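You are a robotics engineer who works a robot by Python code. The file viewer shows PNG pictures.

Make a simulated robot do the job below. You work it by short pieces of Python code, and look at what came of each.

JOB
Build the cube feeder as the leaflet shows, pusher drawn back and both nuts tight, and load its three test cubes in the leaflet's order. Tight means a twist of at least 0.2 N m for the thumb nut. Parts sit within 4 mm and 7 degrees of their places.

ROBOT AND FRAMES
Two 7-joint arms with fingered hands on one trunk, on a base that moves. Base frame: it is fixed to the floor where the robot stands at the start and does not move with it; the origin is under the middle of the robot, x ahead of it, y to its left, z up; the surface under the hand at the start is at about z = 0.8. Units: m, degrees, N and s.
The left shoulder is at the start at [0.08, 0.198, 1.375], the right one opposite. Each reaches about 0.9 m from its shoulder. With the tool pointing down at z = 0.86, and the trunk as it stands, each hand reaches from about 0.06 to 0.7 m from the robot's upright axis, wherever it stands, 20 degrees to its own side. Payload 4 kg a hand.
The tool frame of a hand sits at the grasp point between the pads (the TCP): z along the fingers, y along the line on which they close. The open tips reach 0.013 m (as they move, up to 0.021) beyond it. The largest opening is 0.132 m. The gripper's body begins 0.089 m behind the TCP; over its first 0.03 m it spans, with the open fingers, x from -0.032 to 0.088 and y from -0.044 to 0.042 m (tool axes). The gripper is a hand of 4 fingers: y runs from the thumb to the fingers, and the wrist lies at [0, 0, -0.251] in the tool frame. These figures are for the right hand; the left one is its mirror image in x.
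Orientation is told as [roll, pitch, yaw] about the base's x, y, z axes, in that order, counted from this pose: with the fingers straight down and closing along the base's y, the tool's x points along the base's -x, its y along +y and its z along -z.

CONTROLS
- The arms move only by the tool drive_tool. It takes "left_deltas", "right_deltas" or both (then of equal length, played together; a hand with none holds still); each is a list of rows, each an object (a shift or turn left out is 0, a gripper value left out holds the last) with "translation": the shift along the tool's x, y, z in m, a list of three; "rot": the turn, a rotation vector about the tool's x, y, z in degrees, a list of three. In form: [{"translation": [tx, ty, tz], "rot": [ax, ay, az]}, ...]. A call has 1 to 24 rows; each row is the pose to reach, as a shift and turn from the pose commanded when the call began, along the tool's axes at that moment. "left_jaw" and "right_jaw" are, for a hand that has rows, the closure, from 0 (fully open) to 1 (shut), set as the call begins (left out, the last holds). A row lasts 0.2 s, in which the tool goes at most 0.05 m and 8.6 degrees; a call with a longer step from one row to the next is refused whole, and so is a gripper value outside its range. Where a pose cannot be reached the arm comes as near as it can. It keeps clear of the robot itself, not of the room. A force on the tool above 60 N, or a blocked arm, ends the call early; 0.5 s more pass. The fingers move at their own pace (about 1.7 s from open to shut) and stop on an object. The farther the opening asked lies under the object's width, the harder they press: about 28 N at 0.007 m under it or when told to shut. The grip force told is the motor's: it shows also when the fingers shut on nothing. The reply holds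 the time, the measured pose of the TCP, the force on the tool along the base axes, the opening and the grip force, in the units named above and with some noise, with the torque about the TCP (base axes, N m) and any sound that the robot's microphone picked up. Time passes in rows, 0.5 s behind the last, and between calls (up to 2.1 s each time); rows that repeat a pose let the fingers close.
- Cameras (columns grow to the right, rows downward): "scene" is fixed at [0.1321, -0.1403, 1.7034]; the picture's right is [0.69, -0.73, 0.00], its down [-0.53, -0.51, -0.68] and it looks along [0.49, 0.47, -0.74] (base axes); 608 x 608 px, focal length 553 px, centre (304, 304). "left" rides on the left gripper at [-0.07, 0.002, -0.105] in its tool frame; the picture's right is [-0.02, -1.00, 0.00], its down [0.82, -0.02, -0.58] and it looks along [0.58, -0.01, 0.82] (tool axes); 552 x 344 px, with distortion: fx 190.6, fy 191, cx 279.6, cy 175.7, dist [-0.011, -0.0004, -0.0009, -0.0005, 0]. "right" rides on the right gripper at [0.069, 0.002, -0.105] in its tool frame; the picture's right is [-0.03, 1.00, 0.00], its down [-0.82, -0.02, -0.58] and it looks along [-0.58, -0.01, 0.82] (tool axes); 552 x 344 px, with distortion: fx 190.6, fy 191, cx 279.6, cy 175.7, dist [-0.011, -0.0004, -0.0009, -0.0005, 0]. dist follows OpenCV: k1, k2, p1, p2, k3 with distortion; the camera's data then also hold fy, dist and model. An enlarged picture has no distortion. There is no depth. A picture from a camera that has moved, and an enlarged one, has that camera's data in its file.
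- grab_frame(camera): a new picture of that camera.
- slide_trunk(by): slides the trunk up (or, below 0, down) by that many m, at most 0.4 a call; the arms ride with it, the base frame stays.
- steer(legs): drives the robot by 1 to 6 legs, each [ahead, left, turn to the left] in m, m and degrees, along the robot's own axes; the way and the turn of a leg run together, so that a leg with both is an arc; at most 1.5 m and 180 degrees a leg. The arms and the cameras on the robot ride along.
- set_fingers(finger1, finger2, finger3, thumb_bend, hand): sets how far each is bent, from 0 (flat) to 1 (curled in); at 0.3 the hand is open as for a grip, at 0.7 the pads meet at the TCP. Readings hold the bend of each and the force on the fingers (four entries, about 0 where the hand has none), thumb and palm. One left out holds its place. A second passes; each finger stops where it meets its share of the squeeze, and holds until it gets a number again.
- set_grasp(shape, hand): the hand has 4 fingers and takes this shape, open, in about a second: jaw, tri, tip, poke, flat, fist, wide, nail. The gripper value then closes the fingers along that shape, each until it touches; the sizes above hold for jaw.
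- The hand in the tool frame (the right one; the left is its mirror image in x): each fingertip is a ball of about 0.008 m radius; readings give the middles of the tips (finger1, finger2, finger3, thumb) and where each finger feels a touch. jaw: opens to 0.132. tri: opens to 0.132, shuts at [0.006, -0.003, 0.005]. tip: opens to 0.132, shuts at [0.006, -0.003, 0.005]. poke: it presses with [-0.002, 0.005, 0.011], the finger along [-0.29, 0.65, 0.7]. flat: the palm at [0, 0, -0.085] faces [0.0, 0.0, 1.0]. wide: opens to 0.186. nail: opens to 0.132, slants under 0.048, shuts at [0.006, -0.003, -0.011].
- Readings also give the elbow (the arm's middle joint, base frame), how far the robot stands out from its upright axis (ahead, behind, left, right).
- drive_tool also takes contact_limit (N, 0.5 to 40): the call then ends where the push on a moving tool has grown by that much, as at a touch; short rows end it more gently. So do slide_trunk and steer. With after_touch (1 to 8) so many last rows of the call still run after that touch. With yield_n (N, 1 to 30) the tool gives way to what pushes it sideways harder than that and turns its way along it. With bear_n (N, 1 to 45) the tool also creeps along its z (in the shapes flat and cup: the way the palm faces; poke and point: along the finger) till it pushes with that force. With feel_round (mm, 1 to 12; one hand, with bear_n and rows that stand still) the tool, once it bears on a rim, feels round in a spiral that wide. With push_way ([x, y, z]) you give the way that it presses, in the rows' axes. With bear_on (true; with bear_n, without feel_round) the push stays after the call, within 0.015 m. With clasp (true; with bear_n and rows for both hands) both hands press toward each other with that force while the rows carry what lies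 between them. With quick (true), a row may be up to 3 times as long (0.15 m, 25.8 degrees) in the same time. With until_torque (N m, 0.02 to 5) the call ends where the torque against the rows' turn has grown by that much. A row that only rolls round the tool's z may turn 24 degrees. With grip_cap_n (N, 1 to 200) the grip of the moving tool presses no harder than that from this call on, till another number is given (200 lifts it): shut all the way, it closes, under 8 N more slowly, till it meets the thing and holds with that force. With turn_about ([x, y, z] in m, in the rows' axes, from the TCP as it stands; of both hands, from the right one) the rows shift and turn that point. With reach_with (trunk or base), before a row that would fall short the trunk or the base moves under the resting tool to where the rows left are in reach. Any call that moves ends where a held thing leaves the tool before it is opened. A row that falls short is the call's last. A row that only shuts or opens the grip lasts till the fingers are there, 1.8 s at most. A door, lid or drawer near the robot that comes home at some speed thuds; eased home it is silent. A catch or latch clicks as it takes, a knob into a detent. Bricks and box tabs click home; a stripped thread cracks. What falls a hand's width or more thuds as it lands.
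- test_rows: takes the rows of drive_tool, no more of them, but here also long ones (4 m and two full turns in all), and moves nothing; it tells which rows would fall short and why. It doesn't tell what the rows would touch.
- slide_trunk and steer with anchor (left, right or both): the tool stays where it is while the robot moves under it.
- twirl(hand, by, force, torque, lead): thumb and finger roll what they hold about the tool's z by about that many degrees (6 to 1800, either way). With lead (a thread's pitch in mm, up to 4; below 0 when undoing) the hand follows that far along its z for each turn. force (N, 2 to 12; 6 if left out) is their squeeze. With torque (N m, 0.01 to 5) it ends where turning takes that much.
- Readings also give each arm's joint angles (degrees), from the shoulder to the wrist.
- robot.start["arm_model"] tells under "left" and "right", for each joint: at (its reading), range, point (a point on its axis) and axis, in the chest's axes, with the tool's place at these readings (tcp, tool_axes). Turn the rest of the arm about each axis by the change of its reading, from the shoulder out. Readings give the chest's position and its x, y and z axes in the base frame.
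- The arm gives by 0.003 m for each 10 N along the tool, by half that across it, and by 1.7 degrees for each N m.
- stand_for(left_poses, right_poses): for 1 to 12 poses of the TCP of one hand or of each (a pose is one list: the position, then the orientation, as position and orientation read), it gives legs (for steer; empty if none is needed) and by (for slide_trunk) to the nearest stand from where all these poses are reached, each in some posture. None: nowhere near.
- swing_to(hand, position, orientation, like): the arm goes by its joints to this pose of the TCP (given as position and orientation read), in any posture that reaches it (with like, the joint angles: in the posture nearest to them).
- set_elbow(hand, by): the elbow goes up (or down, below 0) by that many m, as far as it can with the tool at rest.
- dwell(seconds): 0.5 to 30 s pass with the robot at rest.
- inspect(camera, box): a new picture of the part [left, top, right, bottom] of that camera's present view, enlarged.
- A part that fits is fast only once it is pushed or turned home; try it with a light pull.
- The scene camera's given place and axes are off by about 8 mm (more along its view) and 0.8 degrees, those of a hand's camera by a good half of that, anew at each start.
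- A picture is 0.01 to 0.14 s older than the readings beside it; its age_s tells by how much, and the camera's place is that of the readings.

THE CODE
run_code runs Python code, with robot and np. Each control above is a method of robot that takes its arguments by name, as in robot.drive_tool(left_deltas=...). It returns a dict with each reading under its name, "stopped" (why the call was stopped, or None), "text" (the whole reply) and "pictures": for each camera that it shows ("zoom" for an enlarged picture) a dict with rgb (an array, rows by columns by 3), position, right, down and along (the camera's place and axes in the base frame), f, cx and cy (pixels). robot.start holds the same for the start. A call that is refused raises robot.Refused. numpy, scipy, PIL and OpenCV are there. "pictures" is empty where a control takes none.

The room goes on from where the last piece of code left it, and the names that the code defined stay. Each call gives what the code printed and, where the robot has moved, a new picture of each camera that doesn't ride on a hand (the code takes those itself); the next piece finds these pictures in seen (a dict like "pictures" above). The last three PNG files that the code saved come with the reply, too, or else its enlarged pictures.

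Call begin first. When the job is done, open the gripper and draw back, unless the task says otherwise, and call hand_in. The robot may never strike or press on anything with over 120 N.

Request:
begin()

```text
The code runs in /workdir/runs/start0.
clock: 0.0
left_position: [0.391, 0.3259, 1.0259]
left_orientation: [0.0, 0.0, 0.0]
left_contact_force: [-1.1, 0.8, 0.5]
left_moment: [0.02, 0.01, 0.01]
left_width: 0.132
left_grip_force: 0.1
left_shape: jaw
left_bend: [0.3, 0.3, 0.3, 0.3]
left_finger forces: [0.0, 0.1, 0.0, 0.0, 0.1, 0.0]
left_fingertips: [[-0.0179, 0.0743, 0.0053], [0.0181, 0.0738, 0.005], [0.0177, -0.0741, 0.005], [-0.0172, -0.0742, 0.0048]]
left_joint angles: [22.3, -41.7, 95.1, 62.5, 67.0, -156.1, 134.7]
left_elbow: [0.1224, 0.2133, 1.179]
right_position: [0.3867, -0.0381, 1.0272]
right_orientation: [0.0, 0.0, -0.1]
right_contact_force: [-0.1, -0.3, -0.1]
right_moment: [0.04, -0.02, 0.01]
right_width: 0.1317
right_grip_force: 0.0
right_shape: jaw
right_bend: [0.3, 0.3, 0.3, 0.3]
right_finger forces: [0.1, 0.1, 0.0, 0.1, 0.0, 0.0]
right_fingertips: [[0.0184, 0.0745, 0.0049], [-0.0178, 0.0745, 0.0046], [-0.0183, -0.0731, 0.0051], [0.018, -0.0735, 0.0044]]
right_joint angles: [-27.6, -35.9, 89.5, 64.3, 106.4, 163.3, 44.0]
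right_elbow: [0.1319, -0.1719, 1.1675]
trunk travel left (down, up): [-0.784, 0.056]
robot x, y, heading: [0.0002, 0.0017, -0.0]
stands out: [0.486, 0.275, 0.409, 0.319]
chest position: [0.0009, 0.0009, 1.3744]
chest axes: [[1.0, 0.0, -0.0012], [0.0, 1.0, -0.0005], [0.0012, 0.0005, 1.0]]
at 0 s; pictures: scene
```

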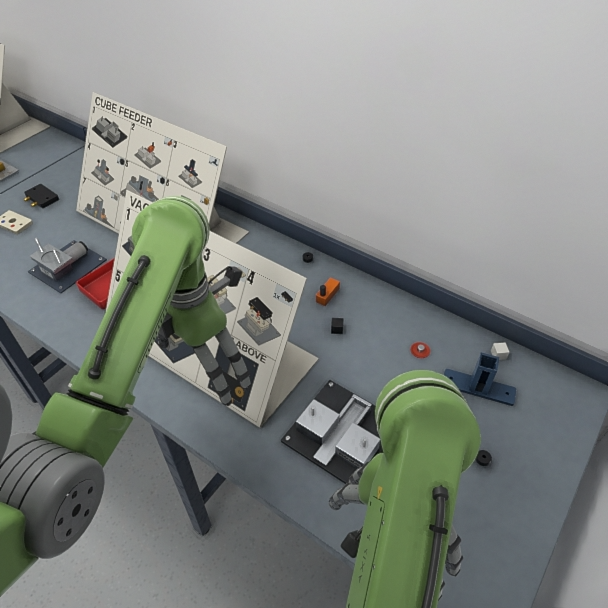

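```python
from PIL import Image
import cv2
def save(p,name,scale=1):
    im=Image.fromarray(p['rgb'])
    if scale!=1: im=im.resize((int(im.width*scale),int(im.height*scale)),Image.LANCZOS)
    im.save(name)
r=robot.inspect(camera='scene',box=[70,85,235,250]); save(r['pictures']['zoom'],'a.png')
print(r['text'])
r=robot.grab_frame(camera='left'); save(r['pictures']['left'],'b.png',2)
r=robot.grab_frame(camera='right'); save(r['pictures']['right'],'c.png',2)
print(r['text'])
print({k:v for k,v in r['pictures']['right'].items() if k!='rgb'})
print(robot.start.keys())
print(robot.start['arm_model'])
```

```text
3.69 times; it has an f, cx and cy of its own
taken
{'position': array([ 0.3196, -0.0358,  1.1335]), 'right': array([ 0.0232,  0.9998, -0.    ]), 'down': array([ 0.8164, -0.0189,  0.5771]), 'along': array([ 0.577 , -0.0134, -0.8167]), 'f': 190.6, 'cx': 279.6, 'cy': 175.7, 'fy': 191.0, 'dist': array([-0.011 , -0.0004, -0.0009, -0.0005,  0.    ]), 'model': 'radial', 'age_s': 0.022}
dict_keys(['stopped', 'text', 'clock', 'left_position', 'left_orientation', 'left_contact_force', 'left_moment', 'left_width', 'left_grip_force', 'left_shape', 'left_bend', 'left_finger forces', 'left_fingertips', 'left_joint angles', 'left_elbow', 'right_position', 'right_orientation', 'right_contact_force', 'right_moment', 'right_width', 'right_grip_force', 'right_shape', 'right_bend', 'right_finger forces', 'right_fingertips', 'right_joint angles', 'right_elbow', 'trunk travel left (down, up)', 'robot x, y, heading', 'stands out', 'chest position', 'chest axes', 'pictures', 'arm_model'])
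{'left': {'at': [22.31, -41.75, 95.14, 62.49, 66.98, -156.06, 134.67], 'range': [[-107.0, 107.0], [-66.0, 124.0], [-26.0, 95.0], [2.0, 147.0], [-164.0, 164.0], [-164.0, 164.0], [-172.0, 172.0]], 'point': [[0.0782, 0.1968, 0.1004], [0.0783, 0.1968, 0.0003], [-0.025, 0.1544, -0.1251], [0.1197, 0.2138, -0.1961], [0.2155, 0.2531, -0.1858], [0.3881, 0.3239, -0.095], [0.3882, 0.3241, -0.165]], 'axis': [[-0.0012, -0.0005, 1.0], [0.3797, -0.9251, 0.0], [0.3797, -0.9251, 0.0], [0.3797, -0.9251, 0.0], [-0.8318, -0.3414, -0.4377], [-0.6102, -0.6164, 0.4976], [-0.0024, -0.0017, 1.0]], 'slides': [False, False, False, False, False, False, False], 'tcp': [0.3887, 0.3244, -0.3463], 'tool_axes': [[-1.0, 0.0004, -0.0024], [0.0004, 1.0, 0.0017], [0.0024, 0.0017, -1.0]]}, 'right': {'at': [-27.63, -35.86, 89.47, 64.34, 106.37, 163.29, 44.0], 'range': [[-107.0, 107.0], [-66.0, 124.0], [-26.0, 95.0], [2.0, 147.0], [-164.0, 164.0], [-164.0, 164.0], [-172.0, 172.0]], 'point': [[0.0782, -0.1983, 0.1002], [0.0783, -0.1983, 0.0001], [-0.0087, -0.2438, -0.1361], [0.1301, -0.1712, -0.2065], [0.2214, -0.1234, -0.1925], [0.3837, -0.0384, -0.095], [0.3838, -0.0383, -0.165]], 'axis': [[0.0012, 0.0005, -1.0], [0.4637, -0.886, 0.0001], [0.4637, -0.886, 0.0001], [0.4637, -0.886, 0.0001], [0.7821, 0.4094, 0.4698], [0.6239, 0.6019, -0.4985], [0.0019, 0.0008, -1.0]], 'slides': [False, False, False, False, False, False, False], 'tcp': [0.3842, -0.0382, -0.3463], 'tool_axes': [[-1.0, 0.0001, -0.0019], [0.0001, 1.0, 0.0008], [0.0019, 0.0008, -1.0]]}}
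at 0 s; pictures: a.png, b.png, c.png
```

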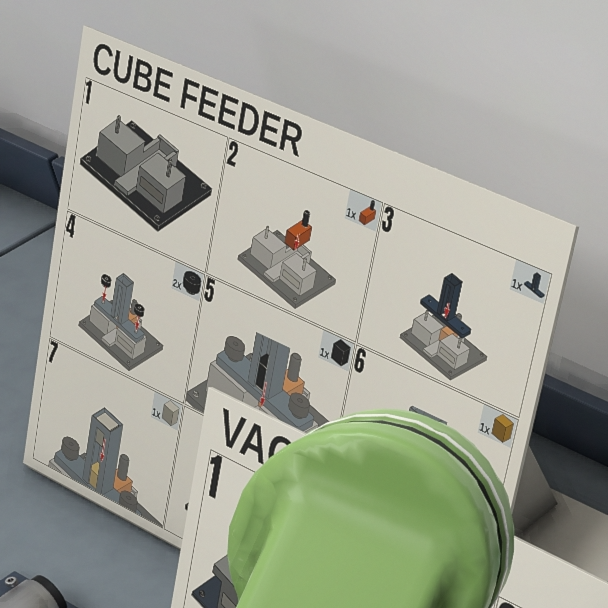

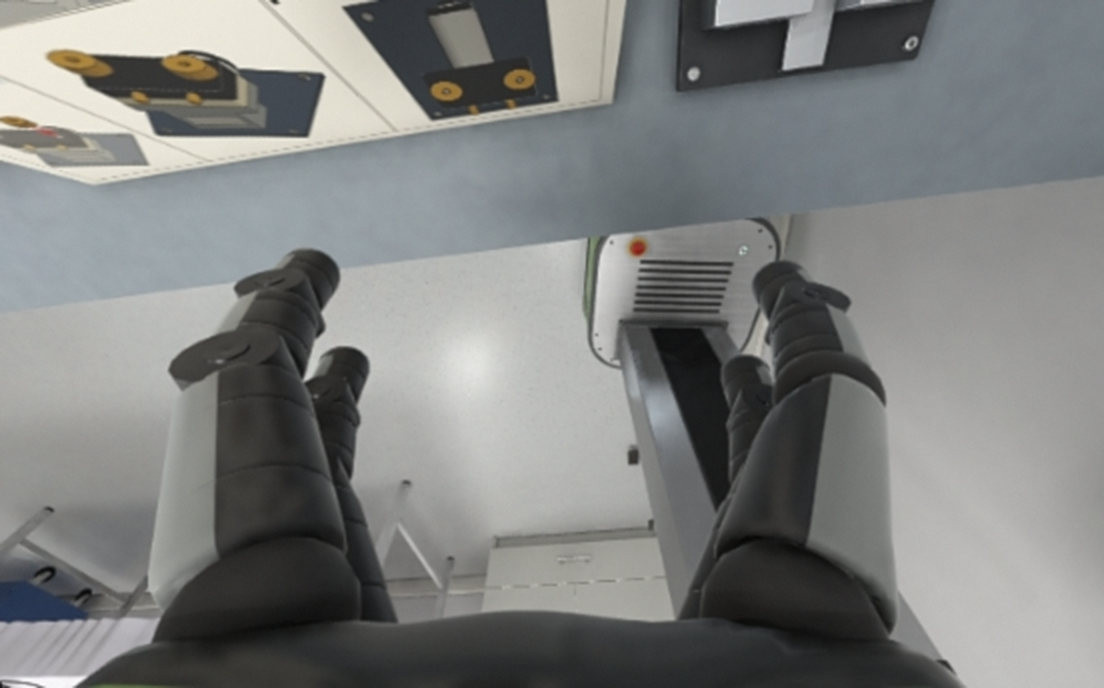

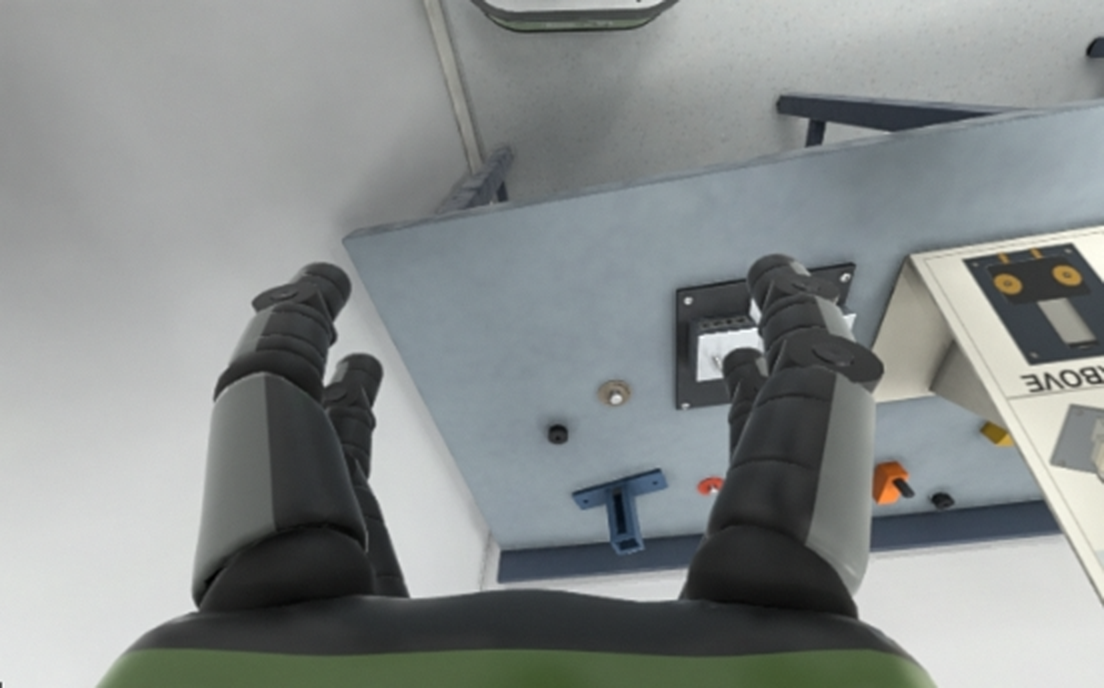

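```python
from scipy.spatial.transform import Rotation as Rot
np.set_printoptions(precision=4,suppress=True,linewidth=150)
def ray(p,u,v):
    fx=p['f']; fy=p.get('fy',fx)
    if p.get('dist') is not None and np.any(np.array(p['dist'])!=0):
        K=np.array([[fx,0,p['cx']],[0,fy,p['cy']],[0,0,1]])
        x,y=cv2.undistortPoints(np.array([[[u,v]]],float),K,np.array(p['dist'],float))[0,0]
    else:
        x=(u-p['cx'])/fx; y=(v-p['cy'])/fy
    d=np.array(p['along'])+x*np.array(p['right'])+y*np.array(p['down'])
    return np.array(p['position']),d/np.linalg.norm(d)
def hit(p,u,v,z):
    o,d=ray(p,u,v); return o+d*(z-o[2])/d[2]
def proj(p,X):
    d=np.array(X,float)-p['position']
    c=np.array([d@p['right'],d@p['down'],d@p['along']])
    fx=p['f']; fy=p.get('fy',fx)
    if p.get('dist') is not None and np.any(np.array(p['dist'])!=0):
        K=np.array([[fx,0,p['cx']],[0,fy,p['cy']],[0,0,1]])
        return cv2.projectPoints(c[None],np.zeros(3),np.zeros(3),K,np.array(p['dist'],float))[0][0,0]
    return np.array([p['cx']+fx*c[0]/c[2],p['cy']+fy*c[1]/c[2]])
def tri(rays):
    A=np.zeros((3,3));b=np.zeros(3)
    for o,d in rays:
        M=np.eye(3)-np.outer(d,d);A+=M;b+=M@o
    X=np.linalg.solve(A,b)
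    return X,[np.linalg.norm(np.cross(X-o,d)) for o,d in rays]
S0=robot.start['pictures']['scene']
for n,(u,v) in dict(nut1=(308,258),pusher=(328,293),black=(337,326),red=(420,350),white=(500,352),mag=(481,388),nut2=(484,458),b1=(331,383),b2=(288,438),leafL=(77,212),vacBR=(261,427),vacback=(318,359),leafback=(248,232)).items():
    print(n,hit(S0,u,v,0.8))
r=robot.inspect(camera='scene',box=[270,360,410,500]); save(r['pictures']['zoom'],'a.png')
r=robot.inspect(camera='scene',box=[400,310,530,440]); save(r['pictures']['zoom'],'b.png')
r=robot.inspect(camera='scene',box=[260,235,370,345]); save(r['pictures']['zoom'],'c.png')
```

```text
nut1 [0.8484 0.526  0.8   ]
pusher [0.7948 0.4138 0.8   ]
black [0.7354 0.3348 0.8   ]
red [0.8043 0.1681 0.8   ]
white [0.913  0.0459 0.8   ]
mag [0.8092 0.0275 0.8   ]
nut2 [ 0.6842 -0.0546  0.8   ]
b1 [0.6171 0.247  0.8   ]
b2 [0.4739 0.224  0.8   ]
leafL [0.5614 1.0854 0.8   ]
vacBR [0.4557 0.2759 0.8   ]
vacback [0.6427 0.305  0.8   ]
leafback [0.8145 0.7014 0.8   ]
at 0 s; pictures: a.png, b.png, c.png
```

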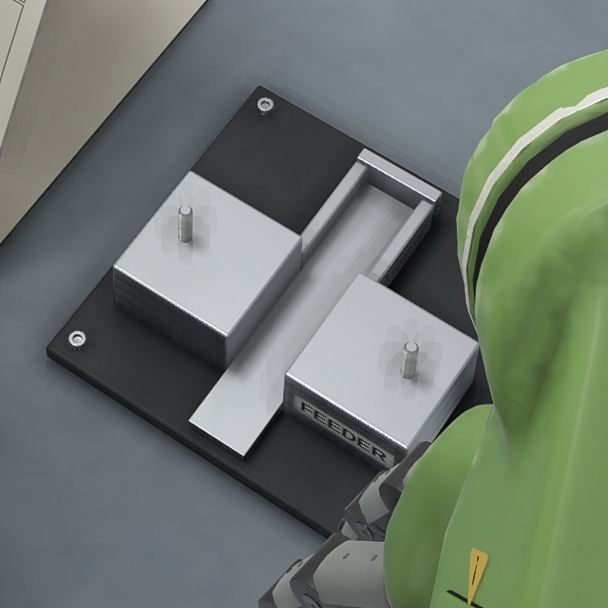

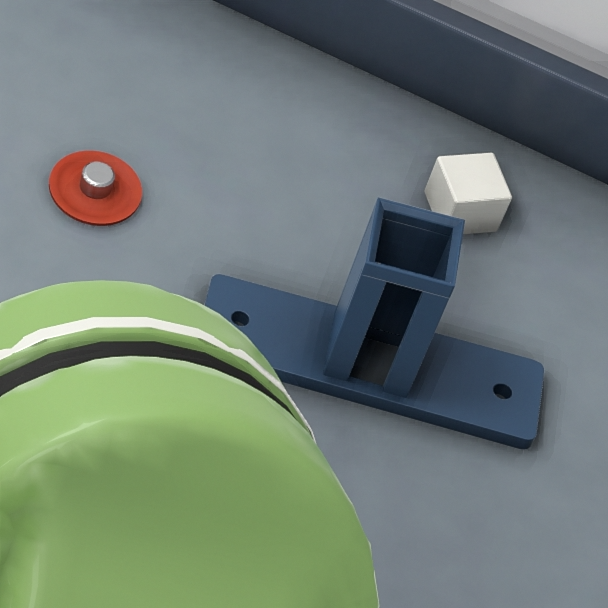

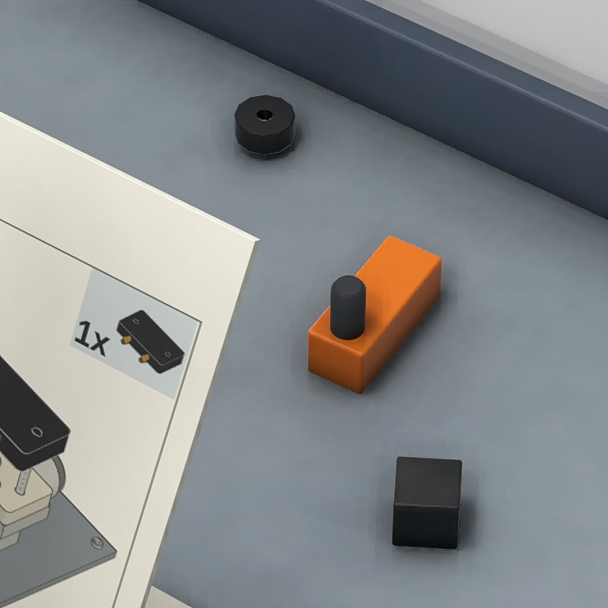

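```python
R0=np.diag([-1.,1,-1])
def Rof(o): return Rot.from_euler('xyz',o,degrees=True).as_matrix()@R0
def oof(R): return Rot.from_matrix(R@R0.T).as_euler('xyz',degrees=True)
ST=dict(robot.start)
def upd(r):
    for k,v in r.items():
        if k not in('pictures',): ST[k]=v
    return r
def pose(h): return np.array(ST[h+'_position'],float),Rof(ST[h+'_orientation'])
def brief(r,h):
    print(h,'t',r.get('clock'),'stop',r.get('stopped'),'pos',r.get(h+'_position'),'ori',r.get(h+'_orientation'),'F',r.get(h+'_contact_force'),'M',r.get(h+'_moment'),'w',r.get(h+'_width'),'g',r.get(h+'_grip_force'))
    ex=[l for l in r['text'].split('\n') if not (l.startswith('left_') or l.startswith('right_') or l.startswith('clock') or l.startswith('chest') or l.startswith('stands') or l.startswith('robot x') or l.startswith('trunk travel'))]
    if ex: print('   ',' | '.join(ex))
def mkrows(p0,Ra,p1,Rb,step=0.04,ang=8.0,n=None):
    dp=Ra.T@(np.array(p1,float)-p0); rv=Rot.from_matrix(Ra.T@Rb).as_rotvec(degrees=True)
    if n is None: n=int(max(1,np.ceil(np.linalg.norm(dp)/step),np.ceil(np.linalg.norm(rv)/ang)))
    return [dict(translation=list(map(float,dp*k/n)),rot=list(map(float,rv*k/n))) for k in range(1,n+1)]
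def test(h,p1,o1):
    p0,Ra=pose(h); Rb=Rof(o1) if np.ndim(o1)==1 else o1
    rows=mkrows(p0,Ra,p1,Rb,n=8)
    r=robot.test_rows(**{h+'_deltas':rows}); print(r['text']); return r
def look_R(h,d,up=(0,0,1)):
    # tool rotation so that the hand camera looks along d with picture-up near 'up'
    al=np.array([0.58,0,0.82]) if h=='left' else np.array([-0.58,0,0.82]); al/=np.linalg.norm(al)
    rt=np.array([0,-1.,0]) if h=='left' else np.array([0,1.,0]); dn=np.cross(al,rt)
    d=np.array(d,float); d/=np.linalg.norm(d); r_=np.cross(d,up); r_/=np.linalg.norm(r_); dn_=np.cross(d,r_)
    return np.c_[r_,dn_,d]@np.c_[rt,dn,al].T
CAMP={'left':np.array([-0.07,0.002,-0.105]),'right':np.array([0.069,0.002,-0.105])}
for up in [(0,0,1),(0,0,-1)]:
  for c in [(0.3,0.62,1.25),(0.25,0.7,1.2)]:
    R=look_R('left',np.array([0.62,0.9,0.95])-c,up); p=np.array(c)-R@CAMP['left']
    print(up,c,p,oof(R),R[:,2]); test('left',p,R)
```

```text
(0, 0, 1) (0.3, 0.62, 1.25) [0.3804 0.6877 1.1801] [-180.      -89.9321 -138.8141] [0.7526 0.6585 0.0012]
every row is in reach
left fingertips at the last pose, as now bent (base frame): [[0.335, 0.745, 1.2], [0.335, 0.746, 1.164], [0.432, 0.634, 1.164], [0.432, 0.634, 1.2]]
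(0, 0, 1) (0.25, 0.7, 1.2) [0.3479 0.7507 1.1385] [-180.      -85.4547 -151.607 ] [0.8769 0.474  0.0792]
every row is in reach
left fingertips at the last pose, as now bent (base frame): [[0.315, 0.816, 1.159], [0.318, 0.818, 1.123], [0.388, 0.688, 1.123], [0.385, 0.686, 1.159]]
(0, 0, -1) (0.3, 0.62, 1.25) [0.3747 0.6881 1.1744] [   0.       19.5231 -138.8141] [ 0.2515  0.2201 -0.9425]
every row is in reach
left fingertips at the last pose, as now bent (base frame): [[0.411, 0.621, 1.166], [0.437, 0.643, 1.178], [0.339, 0.755, 1.178], [0.314, 0.733, 1.166]]
(0, 0, -1) (0.25, 0.7, 1.2) [0.3429 0.7525 1.1326] [   0.       24.0005 -151.607 ] [ 0.3578  0.1934 -0.9135]
every row is in reach
left fingertips at the last pose, as now bent (base frame): [[0.365, 0.679, 1.123], [0.394, 0.695, 1.138], [0.323, 0.825, 1.138], [0.294, 0.81, 1.123]]
at 0 s; pictures: scene
```

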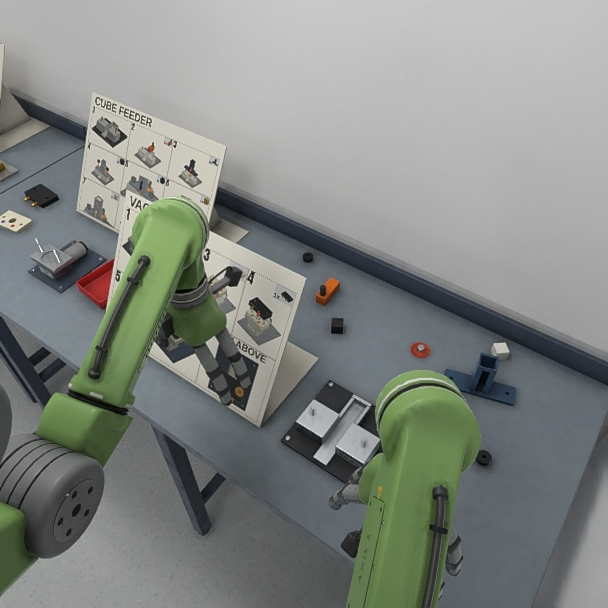

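```python
def move(h,p1=None,o1=None,jaw=None,step=0.04,ang=8.0,hold=0,quiet=False,**kw):
    p0,Ra=pose(h)
    if p1 is None: p1=p0
    Rb=Ra if o1 is None else (Rof(o1) if np.ndim(o1)==1 else o1)
    while True:
        p0,Ra=pose(h)
        rows=mkrows(p0,Ra,p1,Rb,step,ang)
        more=len(rows)+hold>24
        if more: rows=rows[:min(24,len(rows)-1)]
        else: rows=rows+[rows[-1]]*hold
        a={h+'_deltas':rows}; a.update(kw)
        if jaw is not None: a[h+'_jaw']=jaw
        r=upd(robot.drive_tool(**a))
        if not more or r['stopped']: break
    if not quiet: brief(r,h)
    return r
move('left',[0.36,0.36,1.19])
c=np.array((0.33,0.70,1.22)); R=look_R('left',np.array([0.64,0.92,0.94])-c); p=c-R@CAMP['left']
print(p,oof(R))
r=move('left',p,R)
r=robot.grab_frame(camera='left'); PL=r['pictures']['left']; save(PL,'a.png',2)
```

```text
left t 1.2 stop None pos [0.3866, 0.3276, 1.0398] ori [0.0, 0.1, 0.0] F [0.7, 0.6, -0.4] M [0.01, -0.01, -0.01] w 0.132 g 0.1
    left hand out of reach, approached as far as the arm can: row 1 (row 1: joint 3, 6 at its end (1 is at the shoulder); short by 0.02 m and 0.0 degrees) | left joints allow a turn about the tool's z of: [310.0, -30.0]
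[0.4157 0.7583 1.148 ] [  0.     -88.8975  35.3625]
left t 4.9 stop None pos [0.4159, 0.761, 1.1501] ori [-15.3, -89.2, 50.7] F [-0.2, -0.5, 0.5] M [-0.01, -0.01, 0.04] w 0.132 g 0.1
    left joints allow a turn about the tool's z of: [220.0, -170.0]
at 5 s; pictures: scene, a.png
```

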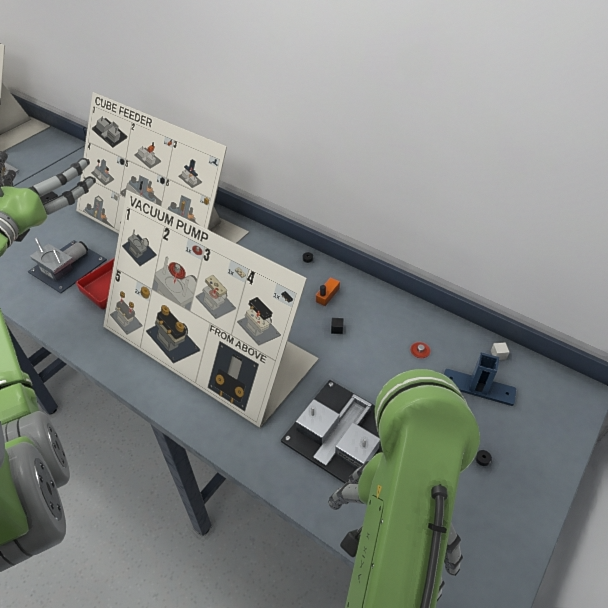

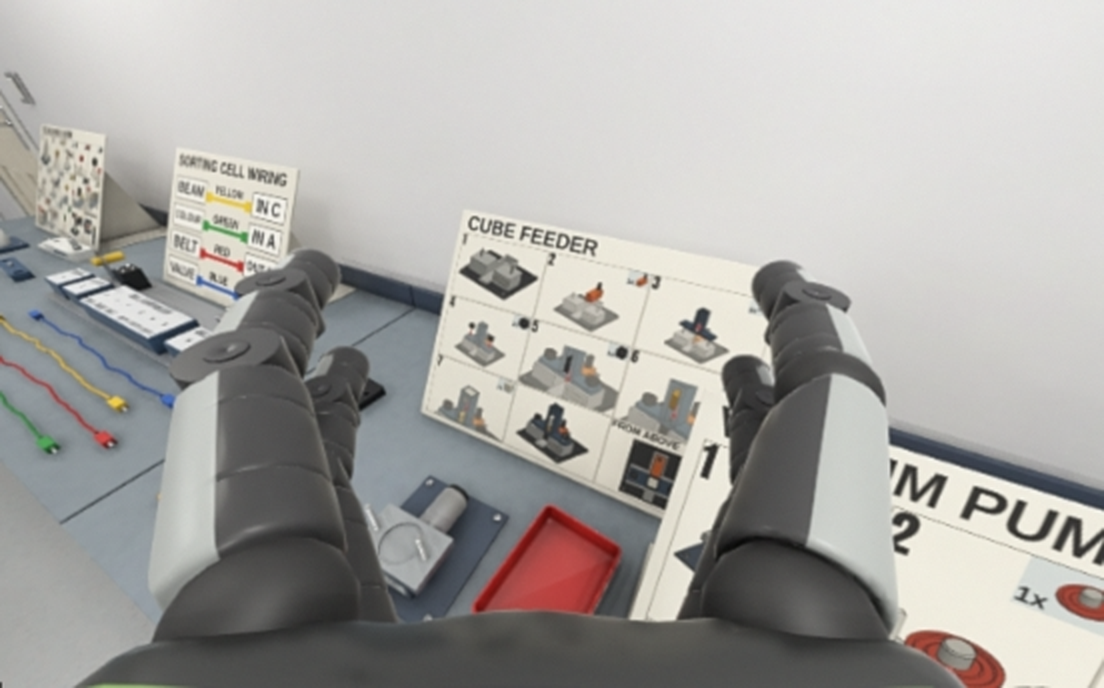

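```python
class Halt(Exception): pass
_move=move
def move(h,*a,ok=False,**kw):
    r=_move(h,*a,**kw)
    if not ok and ('out of reach' in r['text'] or r['stopped']):
        if kw.get('quiet'): brief(r,h)
        raise Halt('move failed')
    return r
c=np.array((0.36,0.83,1.20)); R=look_R('left',np.array([0.66,0.90,0.92])-c); p=c-R@CAMP['left']
print(p,oof(R)); t=test('left',p,R)
if 'every row' in t['text']:
    r=move('left',p,R)
r=robot.grab_frame(camera='left'); PL=r['pictures']['left']; save(PL,'a.png',2)
```

```text
[0.4536 0.8498 1.1177] [  0.     -83.0041  13.134 ]
every row is in reach
left fingertips at the last pose, as now bent (base frame): [[0.445, 0.921, 1.135], [0.441, 0.92, 1.1], [0.474, 0.776, 1.099], [0.479, 0.777, 1.135]]
left t 7.4 stop None pos [0.4541, 0.8486, 1.116] ori [-0.3, -83.0, 13.6] F [-0.4, -0.5, -0.1] M [0.01, 0.03, 0.02] w 0.132 g 0.0
    left joints allow a turn about the tool's z of: [180.0, -160.0]
at 7 s; pictures: scene, a.png
```

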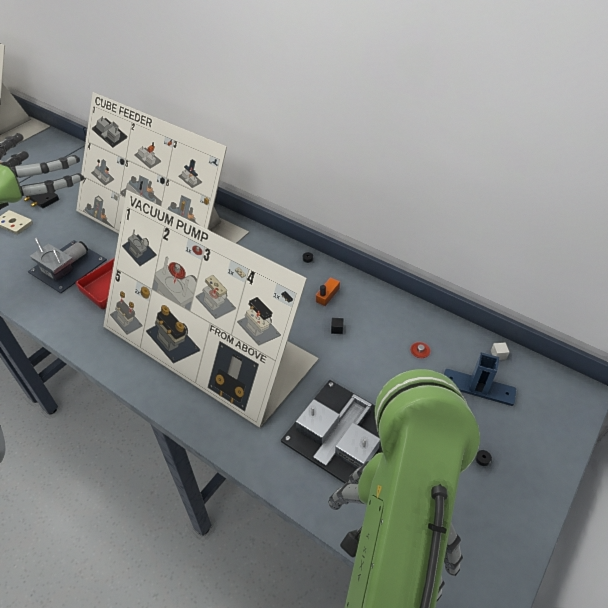

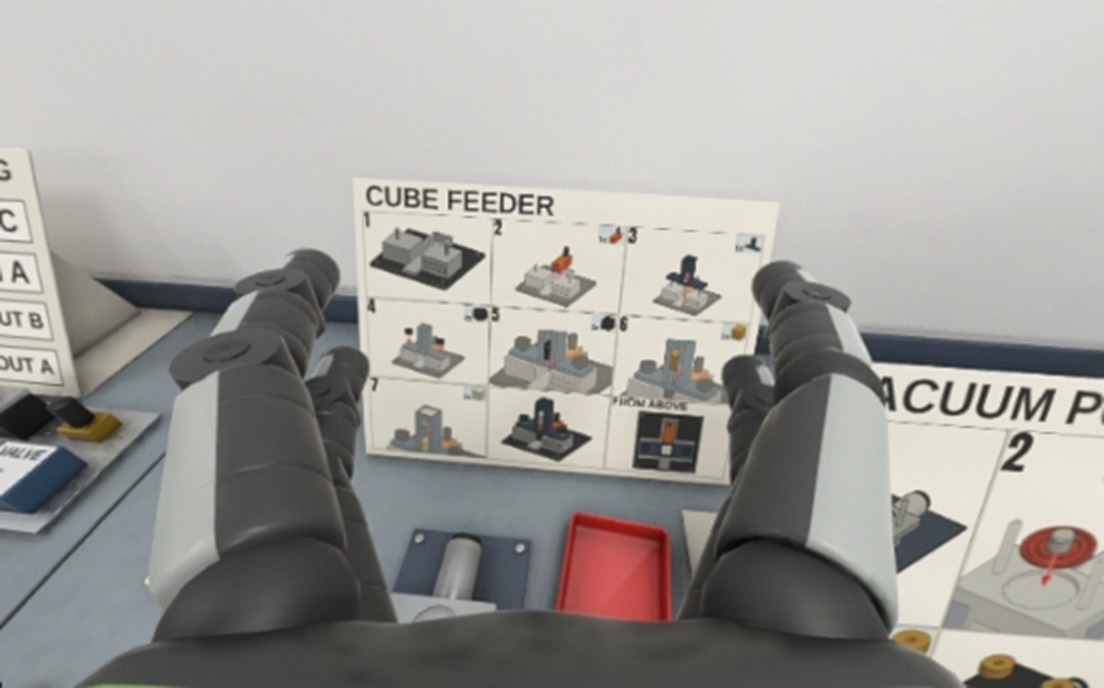

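```python
def zoom(cam,box,name=None,scale=1):
    r=robot.inspect(camera=cam,box=[int(b) for b in box]); p=r['pictures']['zoom']
    if name: save(p,name,scale)
    return p
p=zoom('left',[240,105,390,165],'a.png',2); print(p['rgb'].shape)
p=zoom('left',[240,150,380,210],'b.png',2)
p=zoom('left',[240,190,370,245],'c.png',2)
```

```text
(347, 552, 3)
at 7 s; pictures: a.png, b.png, c.png
```

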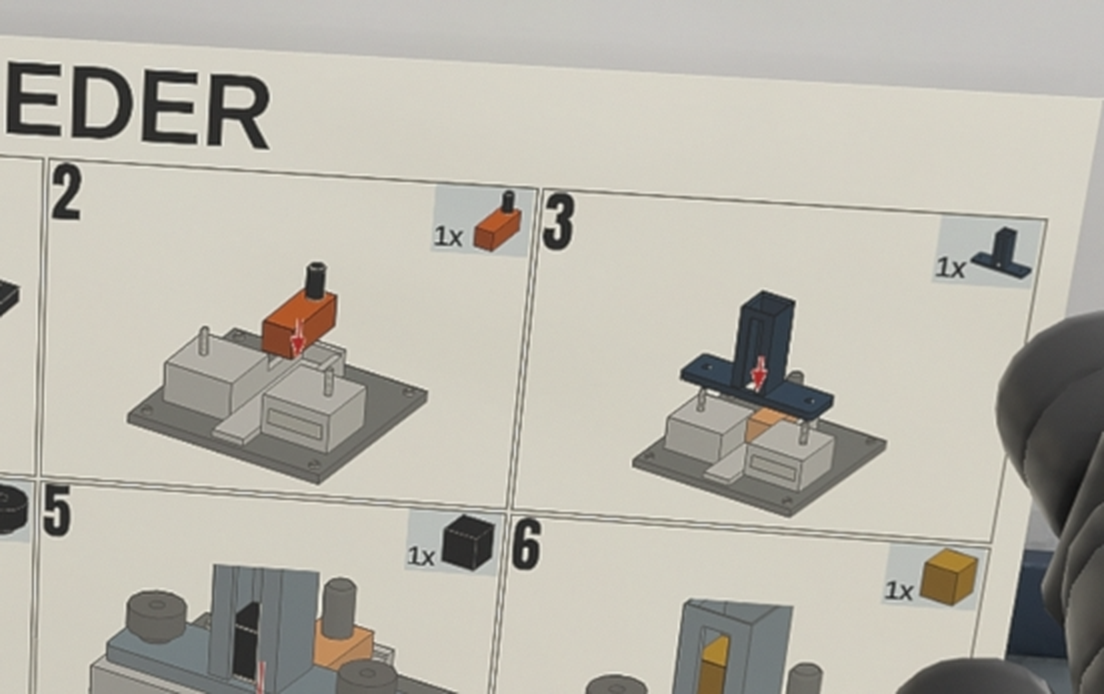

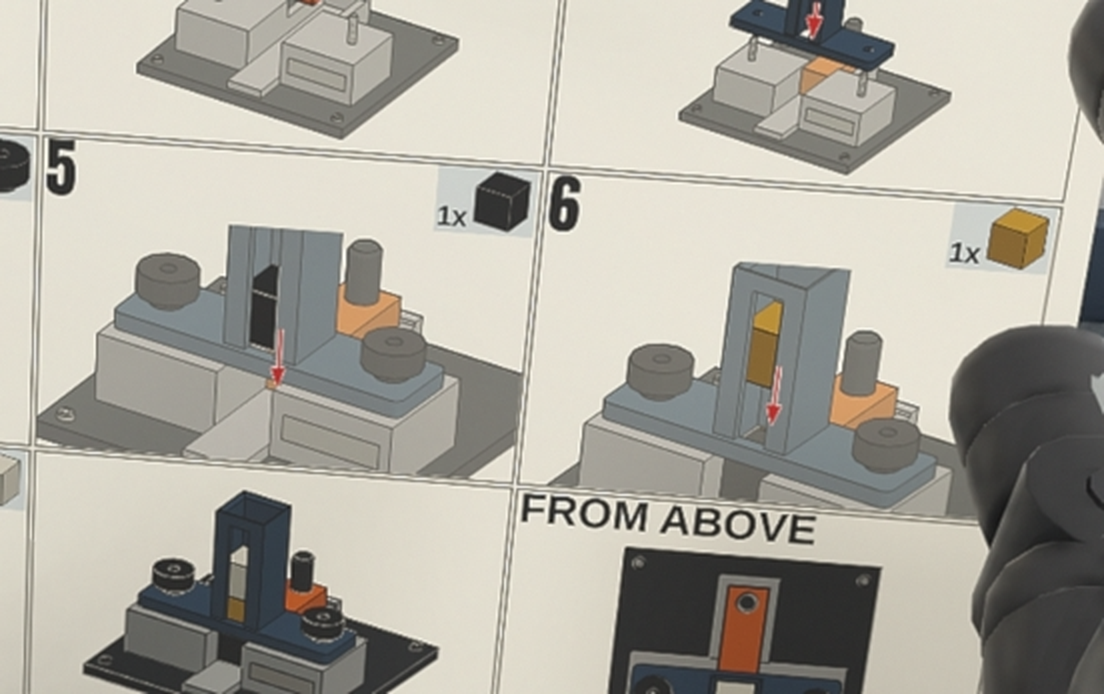

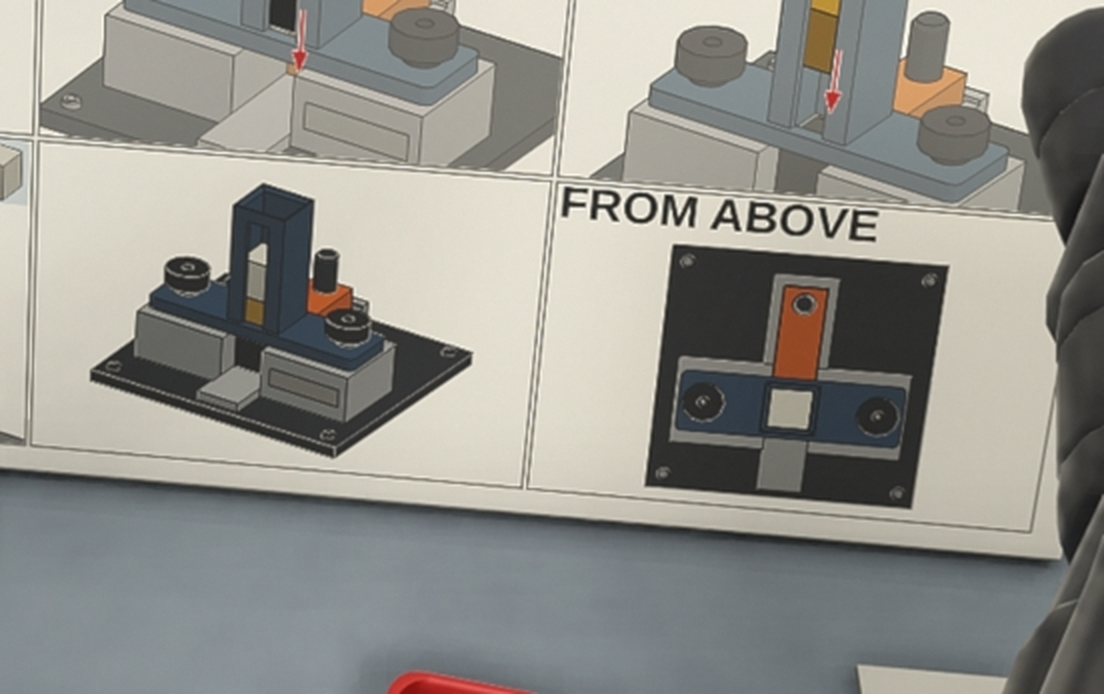

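```python
p=zoom('left',[175,145,265,200],'a.png',2)
p=zoom('left',[175,185,265,238],'b.png',2)
p=zoom('left',[290,192,380,245],'c.png',2)
```

```text
at 7 s; pictures: a.png, b.png, c.png
```

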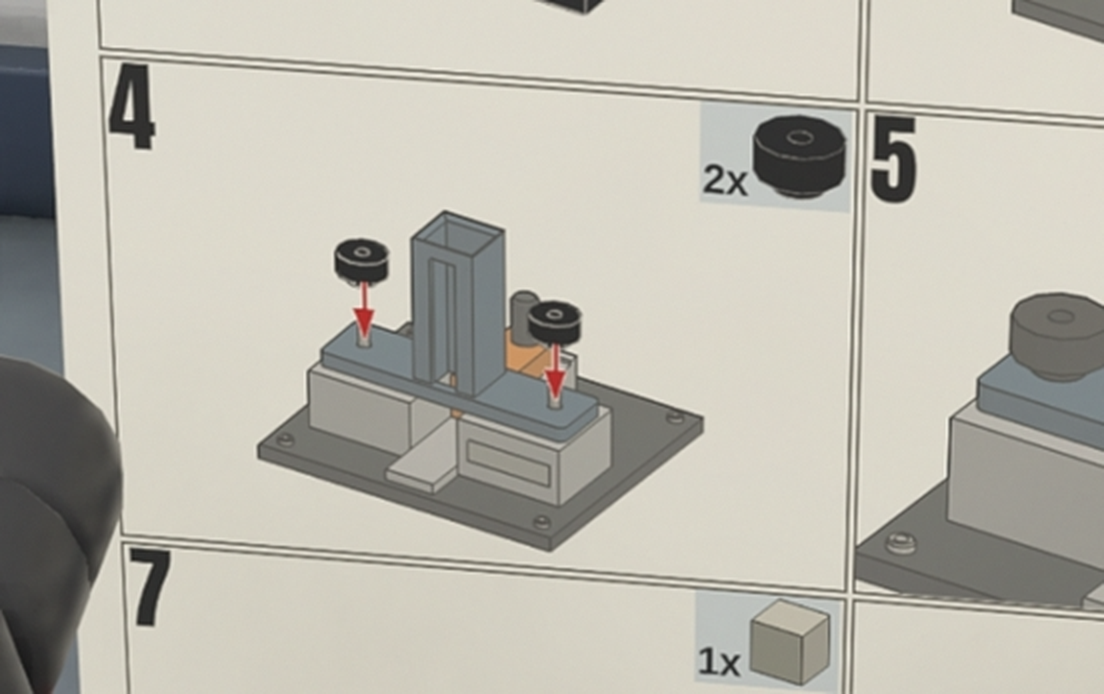

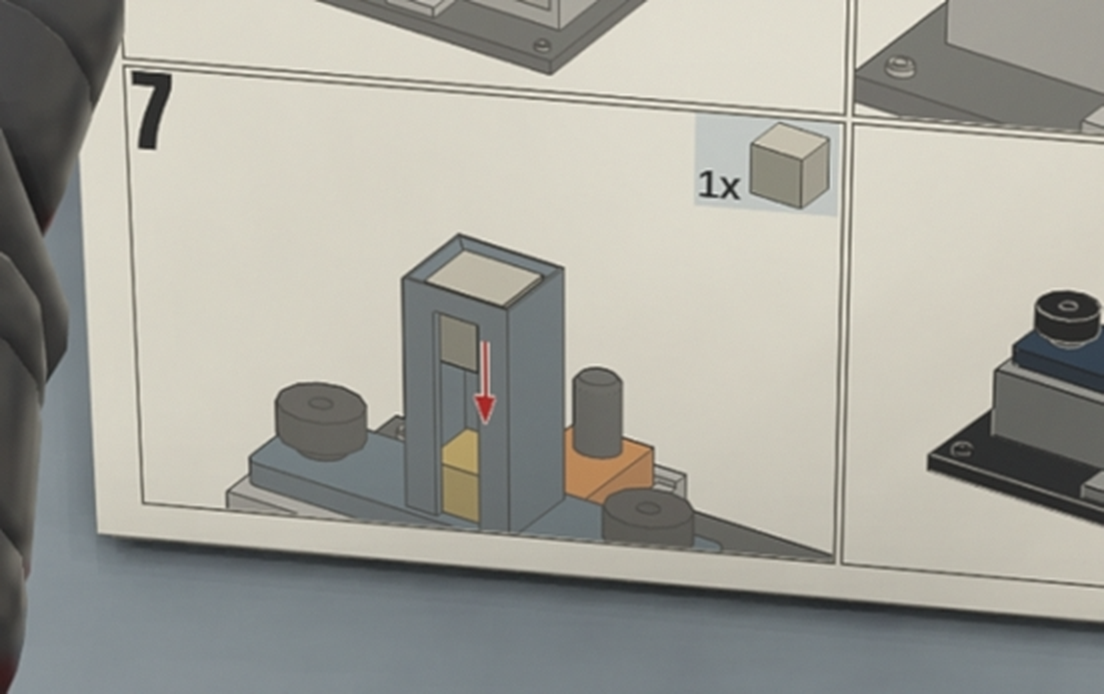

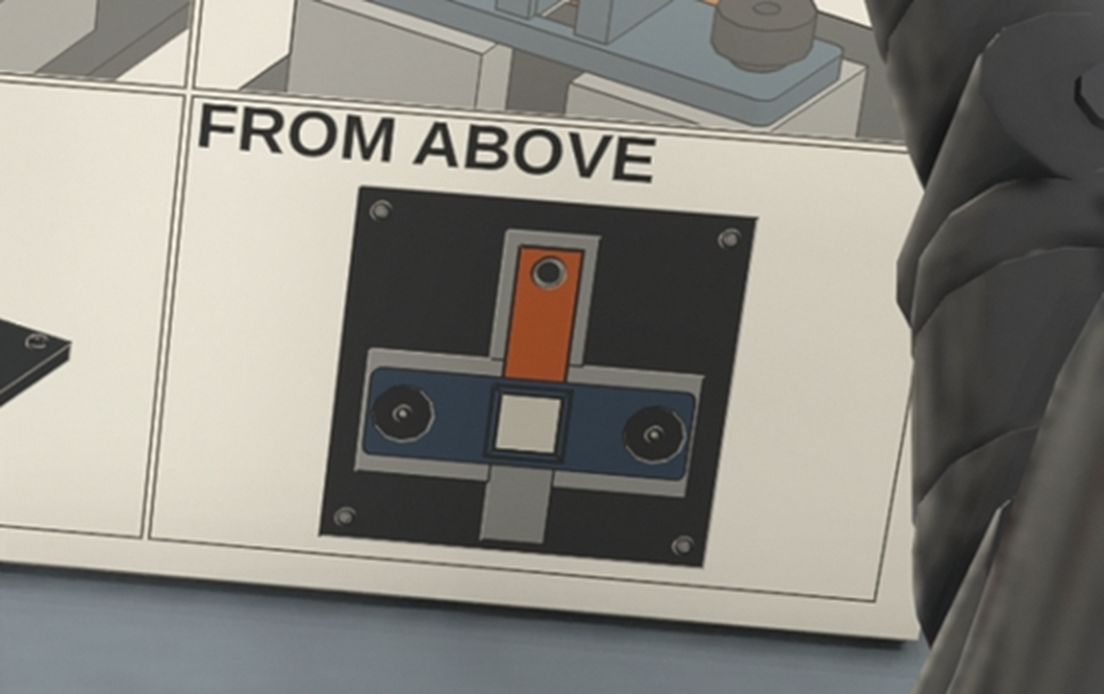

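```python
r=robot.grab_frame(camera='right'); PR0=r['pictures']['right']
def h2(u,v,z): return hit(PR0,u/2,v/2,z)
for n,(u,v,z) in dict(tablecorner=(343,240,0.8),edgeL=(1100,100,0.8),backcorner=(497,550,0.8),legfoot=(783,102,0),legfootR=(505,152,0),skirt1=(432,0,0),skirt2=(475,165,0),basefront=(570,30,0.1),yellow=(997,433,0.812),beige=(615,393,0.8),nut2=(557,434,0.81),vacBR=(912,254,0.8),pusher=(890,483,0.81),nut1=(942,500,0.81)).items():
    print(n,h2(u,v,z))
print(hit(S0,200,530,0),hit(S0,50,410,0))
# VAC top right / top left
for x in (0.5,0.55,0.6):
    o,d=ray(S0,307,281); print(o+d*(x-o[0])/d[0]); o,d=ray(S0,128,190); print(o+d*(x-o[0])/d[0])
print('vac BL',hit(S0,103,328,0.8))
print(tri([ray(S0,226,147),ray(PL,780/2,203/2)]),tri([ray(S0,93,93),ray(PL,353/2,179/2)]))
AM=robot.start['arm_model']
def fk(h,q,chest=None,axes=None):
    m=AM[h]; T=np.eye(4); pts=[]
    for i in range(7):
        pts.append((T@np.r_[m['point'][i],1])[:3])
        a=np.array(m['axis'][i],float);a/=np.linalg.norm(a); R=Rot.from_rotvec(a*(q[i]-m['at'][i]),degrees=True).as_matrix(); p=np.array(m['point'][i])
        A=np.eye(4);A[:3,:3]=R;A[:3,3]=p-R@p; T=T@A
    tcp=(T@np.r_[m['tcp'],1])[:3]; Rt=T[:3,:3]@np.array(m['tool_axes']).T
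    C=np.array(ST['chest position'] if chest is None else chest); Ax=np.array(ST['chest axes'] if axes is None else axes).T
    return np.array([C+Ax@p for p in pts]),C+Ax@tcp,Ax@Rt
for h in('left','right'):
    print(ST[h+'_joint angles']); print(fk(h,ST[h+'_joint angles']),pose(h))
print(ST['chest position'],ST['trunk travel left (down, up)'])
```

```text
tablecorner [ 0.4285 -0.2304  0.8   ]
edgeL [0.3359 0.3704 0.8   ]
backcorner [ 0.966  -0.1575  0.8   ]
legfoot [0.371  0.5251 0.    ]
legfootR [ 0.4669 -0.1834  0.    ]
skirt1 [ 0.16   -0.3132  0.    ]
skirt2 [ 0.4963 -0.2682  0.    ]
basefront [ 0.2289 -0.0099  0.1   ]
yellow [0.6848 0.5011 0.812 ]
beige [0.6154 0.0226 0.8   ]
nut2 [ 0.6715 -0.0465  0.81  ]
vacBR [0.4541 0.2859 0.8   ]
pusher [0.7843 0.4156 0.81  ]
nut1 [0.8286 0.5138 0.81  ]
[0.3714 0.5227 0.    ] [0.2731 1.2381 0.    ]
[0.5    0.2034 1.1982]
[0.5    0.6318 1.127 ]
[0.55   0.2501 1.1296]
[0.55   0.7368 1.0487]
[0.6    0.2969 1.0609]
[0.6    0.8417 0.9704]
vac BL [0.3879 0.693  0.8   ]
(array([0.7757, 0.6998, 1.0603]), [np.float64(0.0004506647266000669), np.float64(0.0004506647266000935)]) (array([0.7186, 1.1324, 1.0547]), [np.float64(0.002778412055421212), np.float64(0.0027784120554213104)])
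[77.6, 66.9, -3.1, 10.6, 110.8, -74.7, 7.0]
(array([[0.0799, 0.1991, 1.4721],
       [0.08  , 0.1989, 1.372 ],
       [0.1131, 0.3496, 1.3058],
       [0.1489, 0.5123, 1.2638],
       [0.167 , 0.5945, 1.2026],
       [0.2099, 0.7896, 1.1465],
       [0.2775, 0.8056, 1.138 ]]), array([0.4526, 0.8471, 1.1159]), array([[-0.1181, -0.2312,  0.9657],
       [-0.0312,  0.9729,  0.2291],
       [-0.9925, -0.0031, -0.1221]])) (array([0.4541, 0.8486, 1.116 ]), array([[-0.1185, -0.2301,  0.9659],
       [-0.0287,  0.9732,  0.2283],
       [-0.9925, -0.0006, -0.1219]]))
[-27.4, -36.2, 90.2, 63.9, 106.2, 163.6, 43.5]
(array([[ 0.0799, -0.196 ,  1.4727],
       [ 0.0799, -0.1962,  1.3726],
       [-0.0082, -0.242 ,  1.2372],
       [ 0.1313, -0.1699,  1.1676],
       [ 0.2228, -0.1224,  1.1813],
       [ 0.3856, -0.0378,  1.2782],
       [ 0.3854, -0.0378,  1.2082]]), array([ 0.3851, -0.038 ,  1.0269]), array([[-1.    , -0.0005, -0.0021],
       [-0.0005,  1.    , -0.0007],
       [ 0.0021, -0.0007, -1.    ]])) (array([ 0.3867, -0.0372,  1.0266]), array([[-1.    ,  0.0017, -0.0017],
       [ 0.0017,  1.    , -0.0017],
       [ 0.0017, -0.0017, -1.    ]]))
[0.0016, 0.0021, 1.3722] [-0.784, 0.056]
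at 7 s; pictures: none, as the robot has not moved
```

```python
t=test('left',[0.25,0.70,1.13],[0,-60,30])
if 'every row' in t['text']:
    move('left',[0.25,0.70,1.13],[0,-60,30])
    t=test('left',[0.10,0.58,0.98],[0,0,30])
    if 'every row' in t['text']: move('left',[0.10,0.58,0.98],[0,0,30])
print(ST['left_joint angles'],ST['stands out'])
r=robot.grab_frame(camera='left'); PL=r['pictures']['left']; save(PL,'a.png',2)
```

```text
every row is in reach
left fingertips at the last pose, as now bent (base frame): [[0.225, 0.77, 1.145], [0.209, 0.761, 1.114], [0.283, 0.633, 1.114], [0.299, 0.642, 1.145]]
left t 10.4 stop None pos [0.2517, 0.6995, 1.1324] ori [0.7, -60.3, 29.2] F [-0.1, -0.3, 0.4] M [-0.02, -0.01, -0.01] w 0.132 g 0.0
    left joints allow a turn about the tool's z of: [250.0, -110.0]
every row is in reach
left fingertips at the last pose, as now bent (base frame): [[0.076, 0.652, 0.975], [0.045, 0.634, 0.976], [0.119, 0.506, 0.976], [0.15, 0.524, 0.976]]
left t 12.7 stop None pos [0.0987, 0.5789, 0.9796] ori [-0.3, 0.3, 30.0] F [-0.2, -0.3, 0.3] M [0.02, -0.04, 0.02] w 0.132 g 0.1
    left joints allow a turn about the tool's z of: [270.0, -90.0]
[87.4, -29.2, 88.7, 49.3, 54.2, -140.3, 86.9] [0.448, 0.275, 0.663, 0.319]
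at 13 s; pictures: scene, a.png
```

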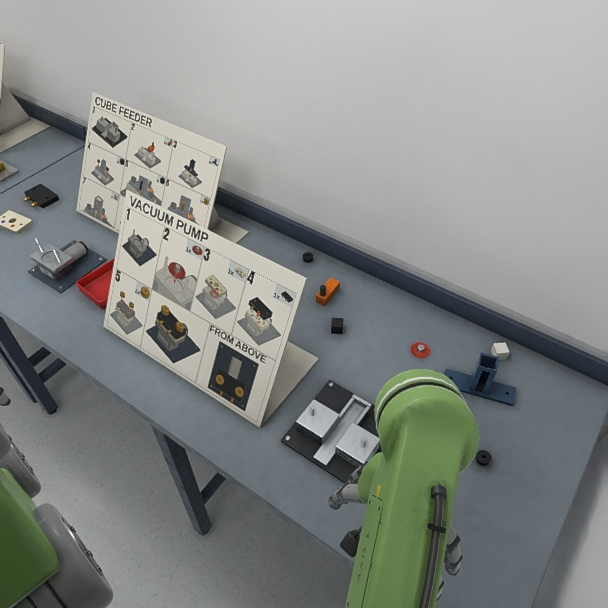

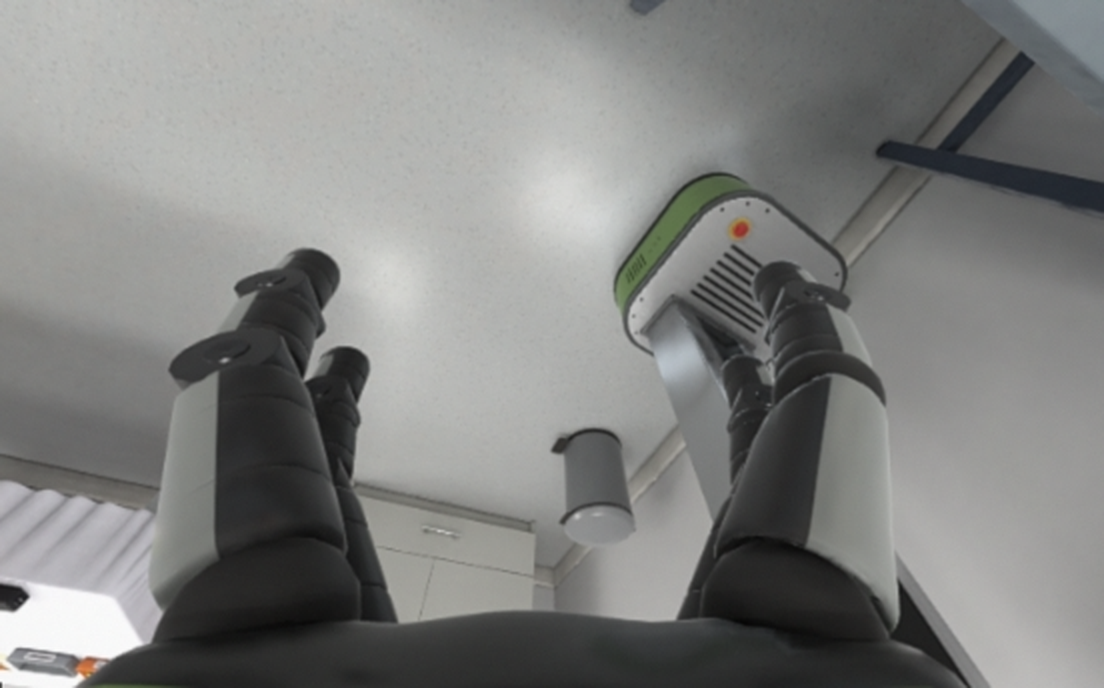

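```python
for uv in [(700,175),(617,280),(848,270),(720,195)]:
    print(hit(PL,uv[0]/2,uv[1]/2,0.05),hit(PL,uv[0]/2,uv[1]/2,0.25))
print('leg',hit(PL,880/2,150/2,0),hit(PL,637/2,10/2,0))
r=upd(robot.steer(legs=[[0,0.11,0],[0.0,0,8.5],[0.15,0,0]],contact_limit=15))
print(r['text'])
r=robot.grab_frame(camera='right'); PR=r['pictures']['right']; save(PR,'a.png',2)
```

```text
[0.1807 0.2032 0.05  ] [0.1764 0.2824 0.25  ]
[-0.1598  0.21    0.05  ] [-0.0984  0.2879  0.25  ]
[ 0.2215 -0.349   0.05  ] [ 0.2092 -0.163   0.25  ]
[0.1728 0.125  0.05  ] [0.1699 0.2193 0.25  ]
leg [ 0.4728 -0.1707  0.    ] [0.3535 0.53   0.    ]
clock: 20.3
left_position: [0.1562, 0.7211, 0.98]
left_orientation: [-0.3, 0.1, 38.7]
left_contact_force: [0.1, -0.2, 0.7]
left_moment: [-0.03, 0.01, 0.0]
left_width: 0.132
left_grip_force: 0.2
left_shape: jaw
left_bend: [0.3, 0.3, 0.3, 0.3]
left_finger forces: [0.1, 0.0, 0.0, 0.0, 0.0, 0.1]
left_fingertips: [[-0.0179, 0.0743, 0.0053], [0.0181, 0.0738, 0.005], [0.0177, -0.0741, 0.005], [-0.0172, -0.0742, 0.0048]]
left_joint angles: [87.4, -29.0, 88.6, 49.1, 54.2, -140.2, 86.9]
left_elbow: [0.1869, 0.4206, 1.1663]
right_position: [0.5341, 0.1553, 1.0271]
right_orientation: [-0.1, 0.0, 8.6]
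right_contact_force: [0.1, 0.1, 0.0]
right_moment: [-0.03, -0.03, 0.02]
right_width: 0.1317
right_grip_force: 0.2
right_shape: jaw
right_bend: [0.3, 0.3, 0.3, 0.3]
right_finger forces: [0.0, 0.0, 0.0, 0.1, 0.0, 0.0]
right_fingertips: [[0.0184, 0.0745, 0.0049], [-0.0178, 0.0745, 0.0046], [-0.0183, -0.0731, 0.0051], [0.018, -0.0735, 0.0044]]
right_joint angles: [-27.6, -36.3, 91.6, 62.8, 105.5, 164.2, 43.2]
right_elbow: [0.3035, -0.0151, 1.1682]
trunk travel left (down, up): [-0.778, 0.062]
robot x, y, heading: [0.1439, 0.1364, 8.7]
stands out: [0.447, 0.275, 0.664, 0.319]
chest position: [0.1467, 0.1345, 1.369]
chest axes: [[0.9886, 0.1502, -0.0001], [-0.1502, 0.9886, -0.0011], [-0.0001, 0.0011, 1.0]]
at 20 s; pictures: scene, a.png
```

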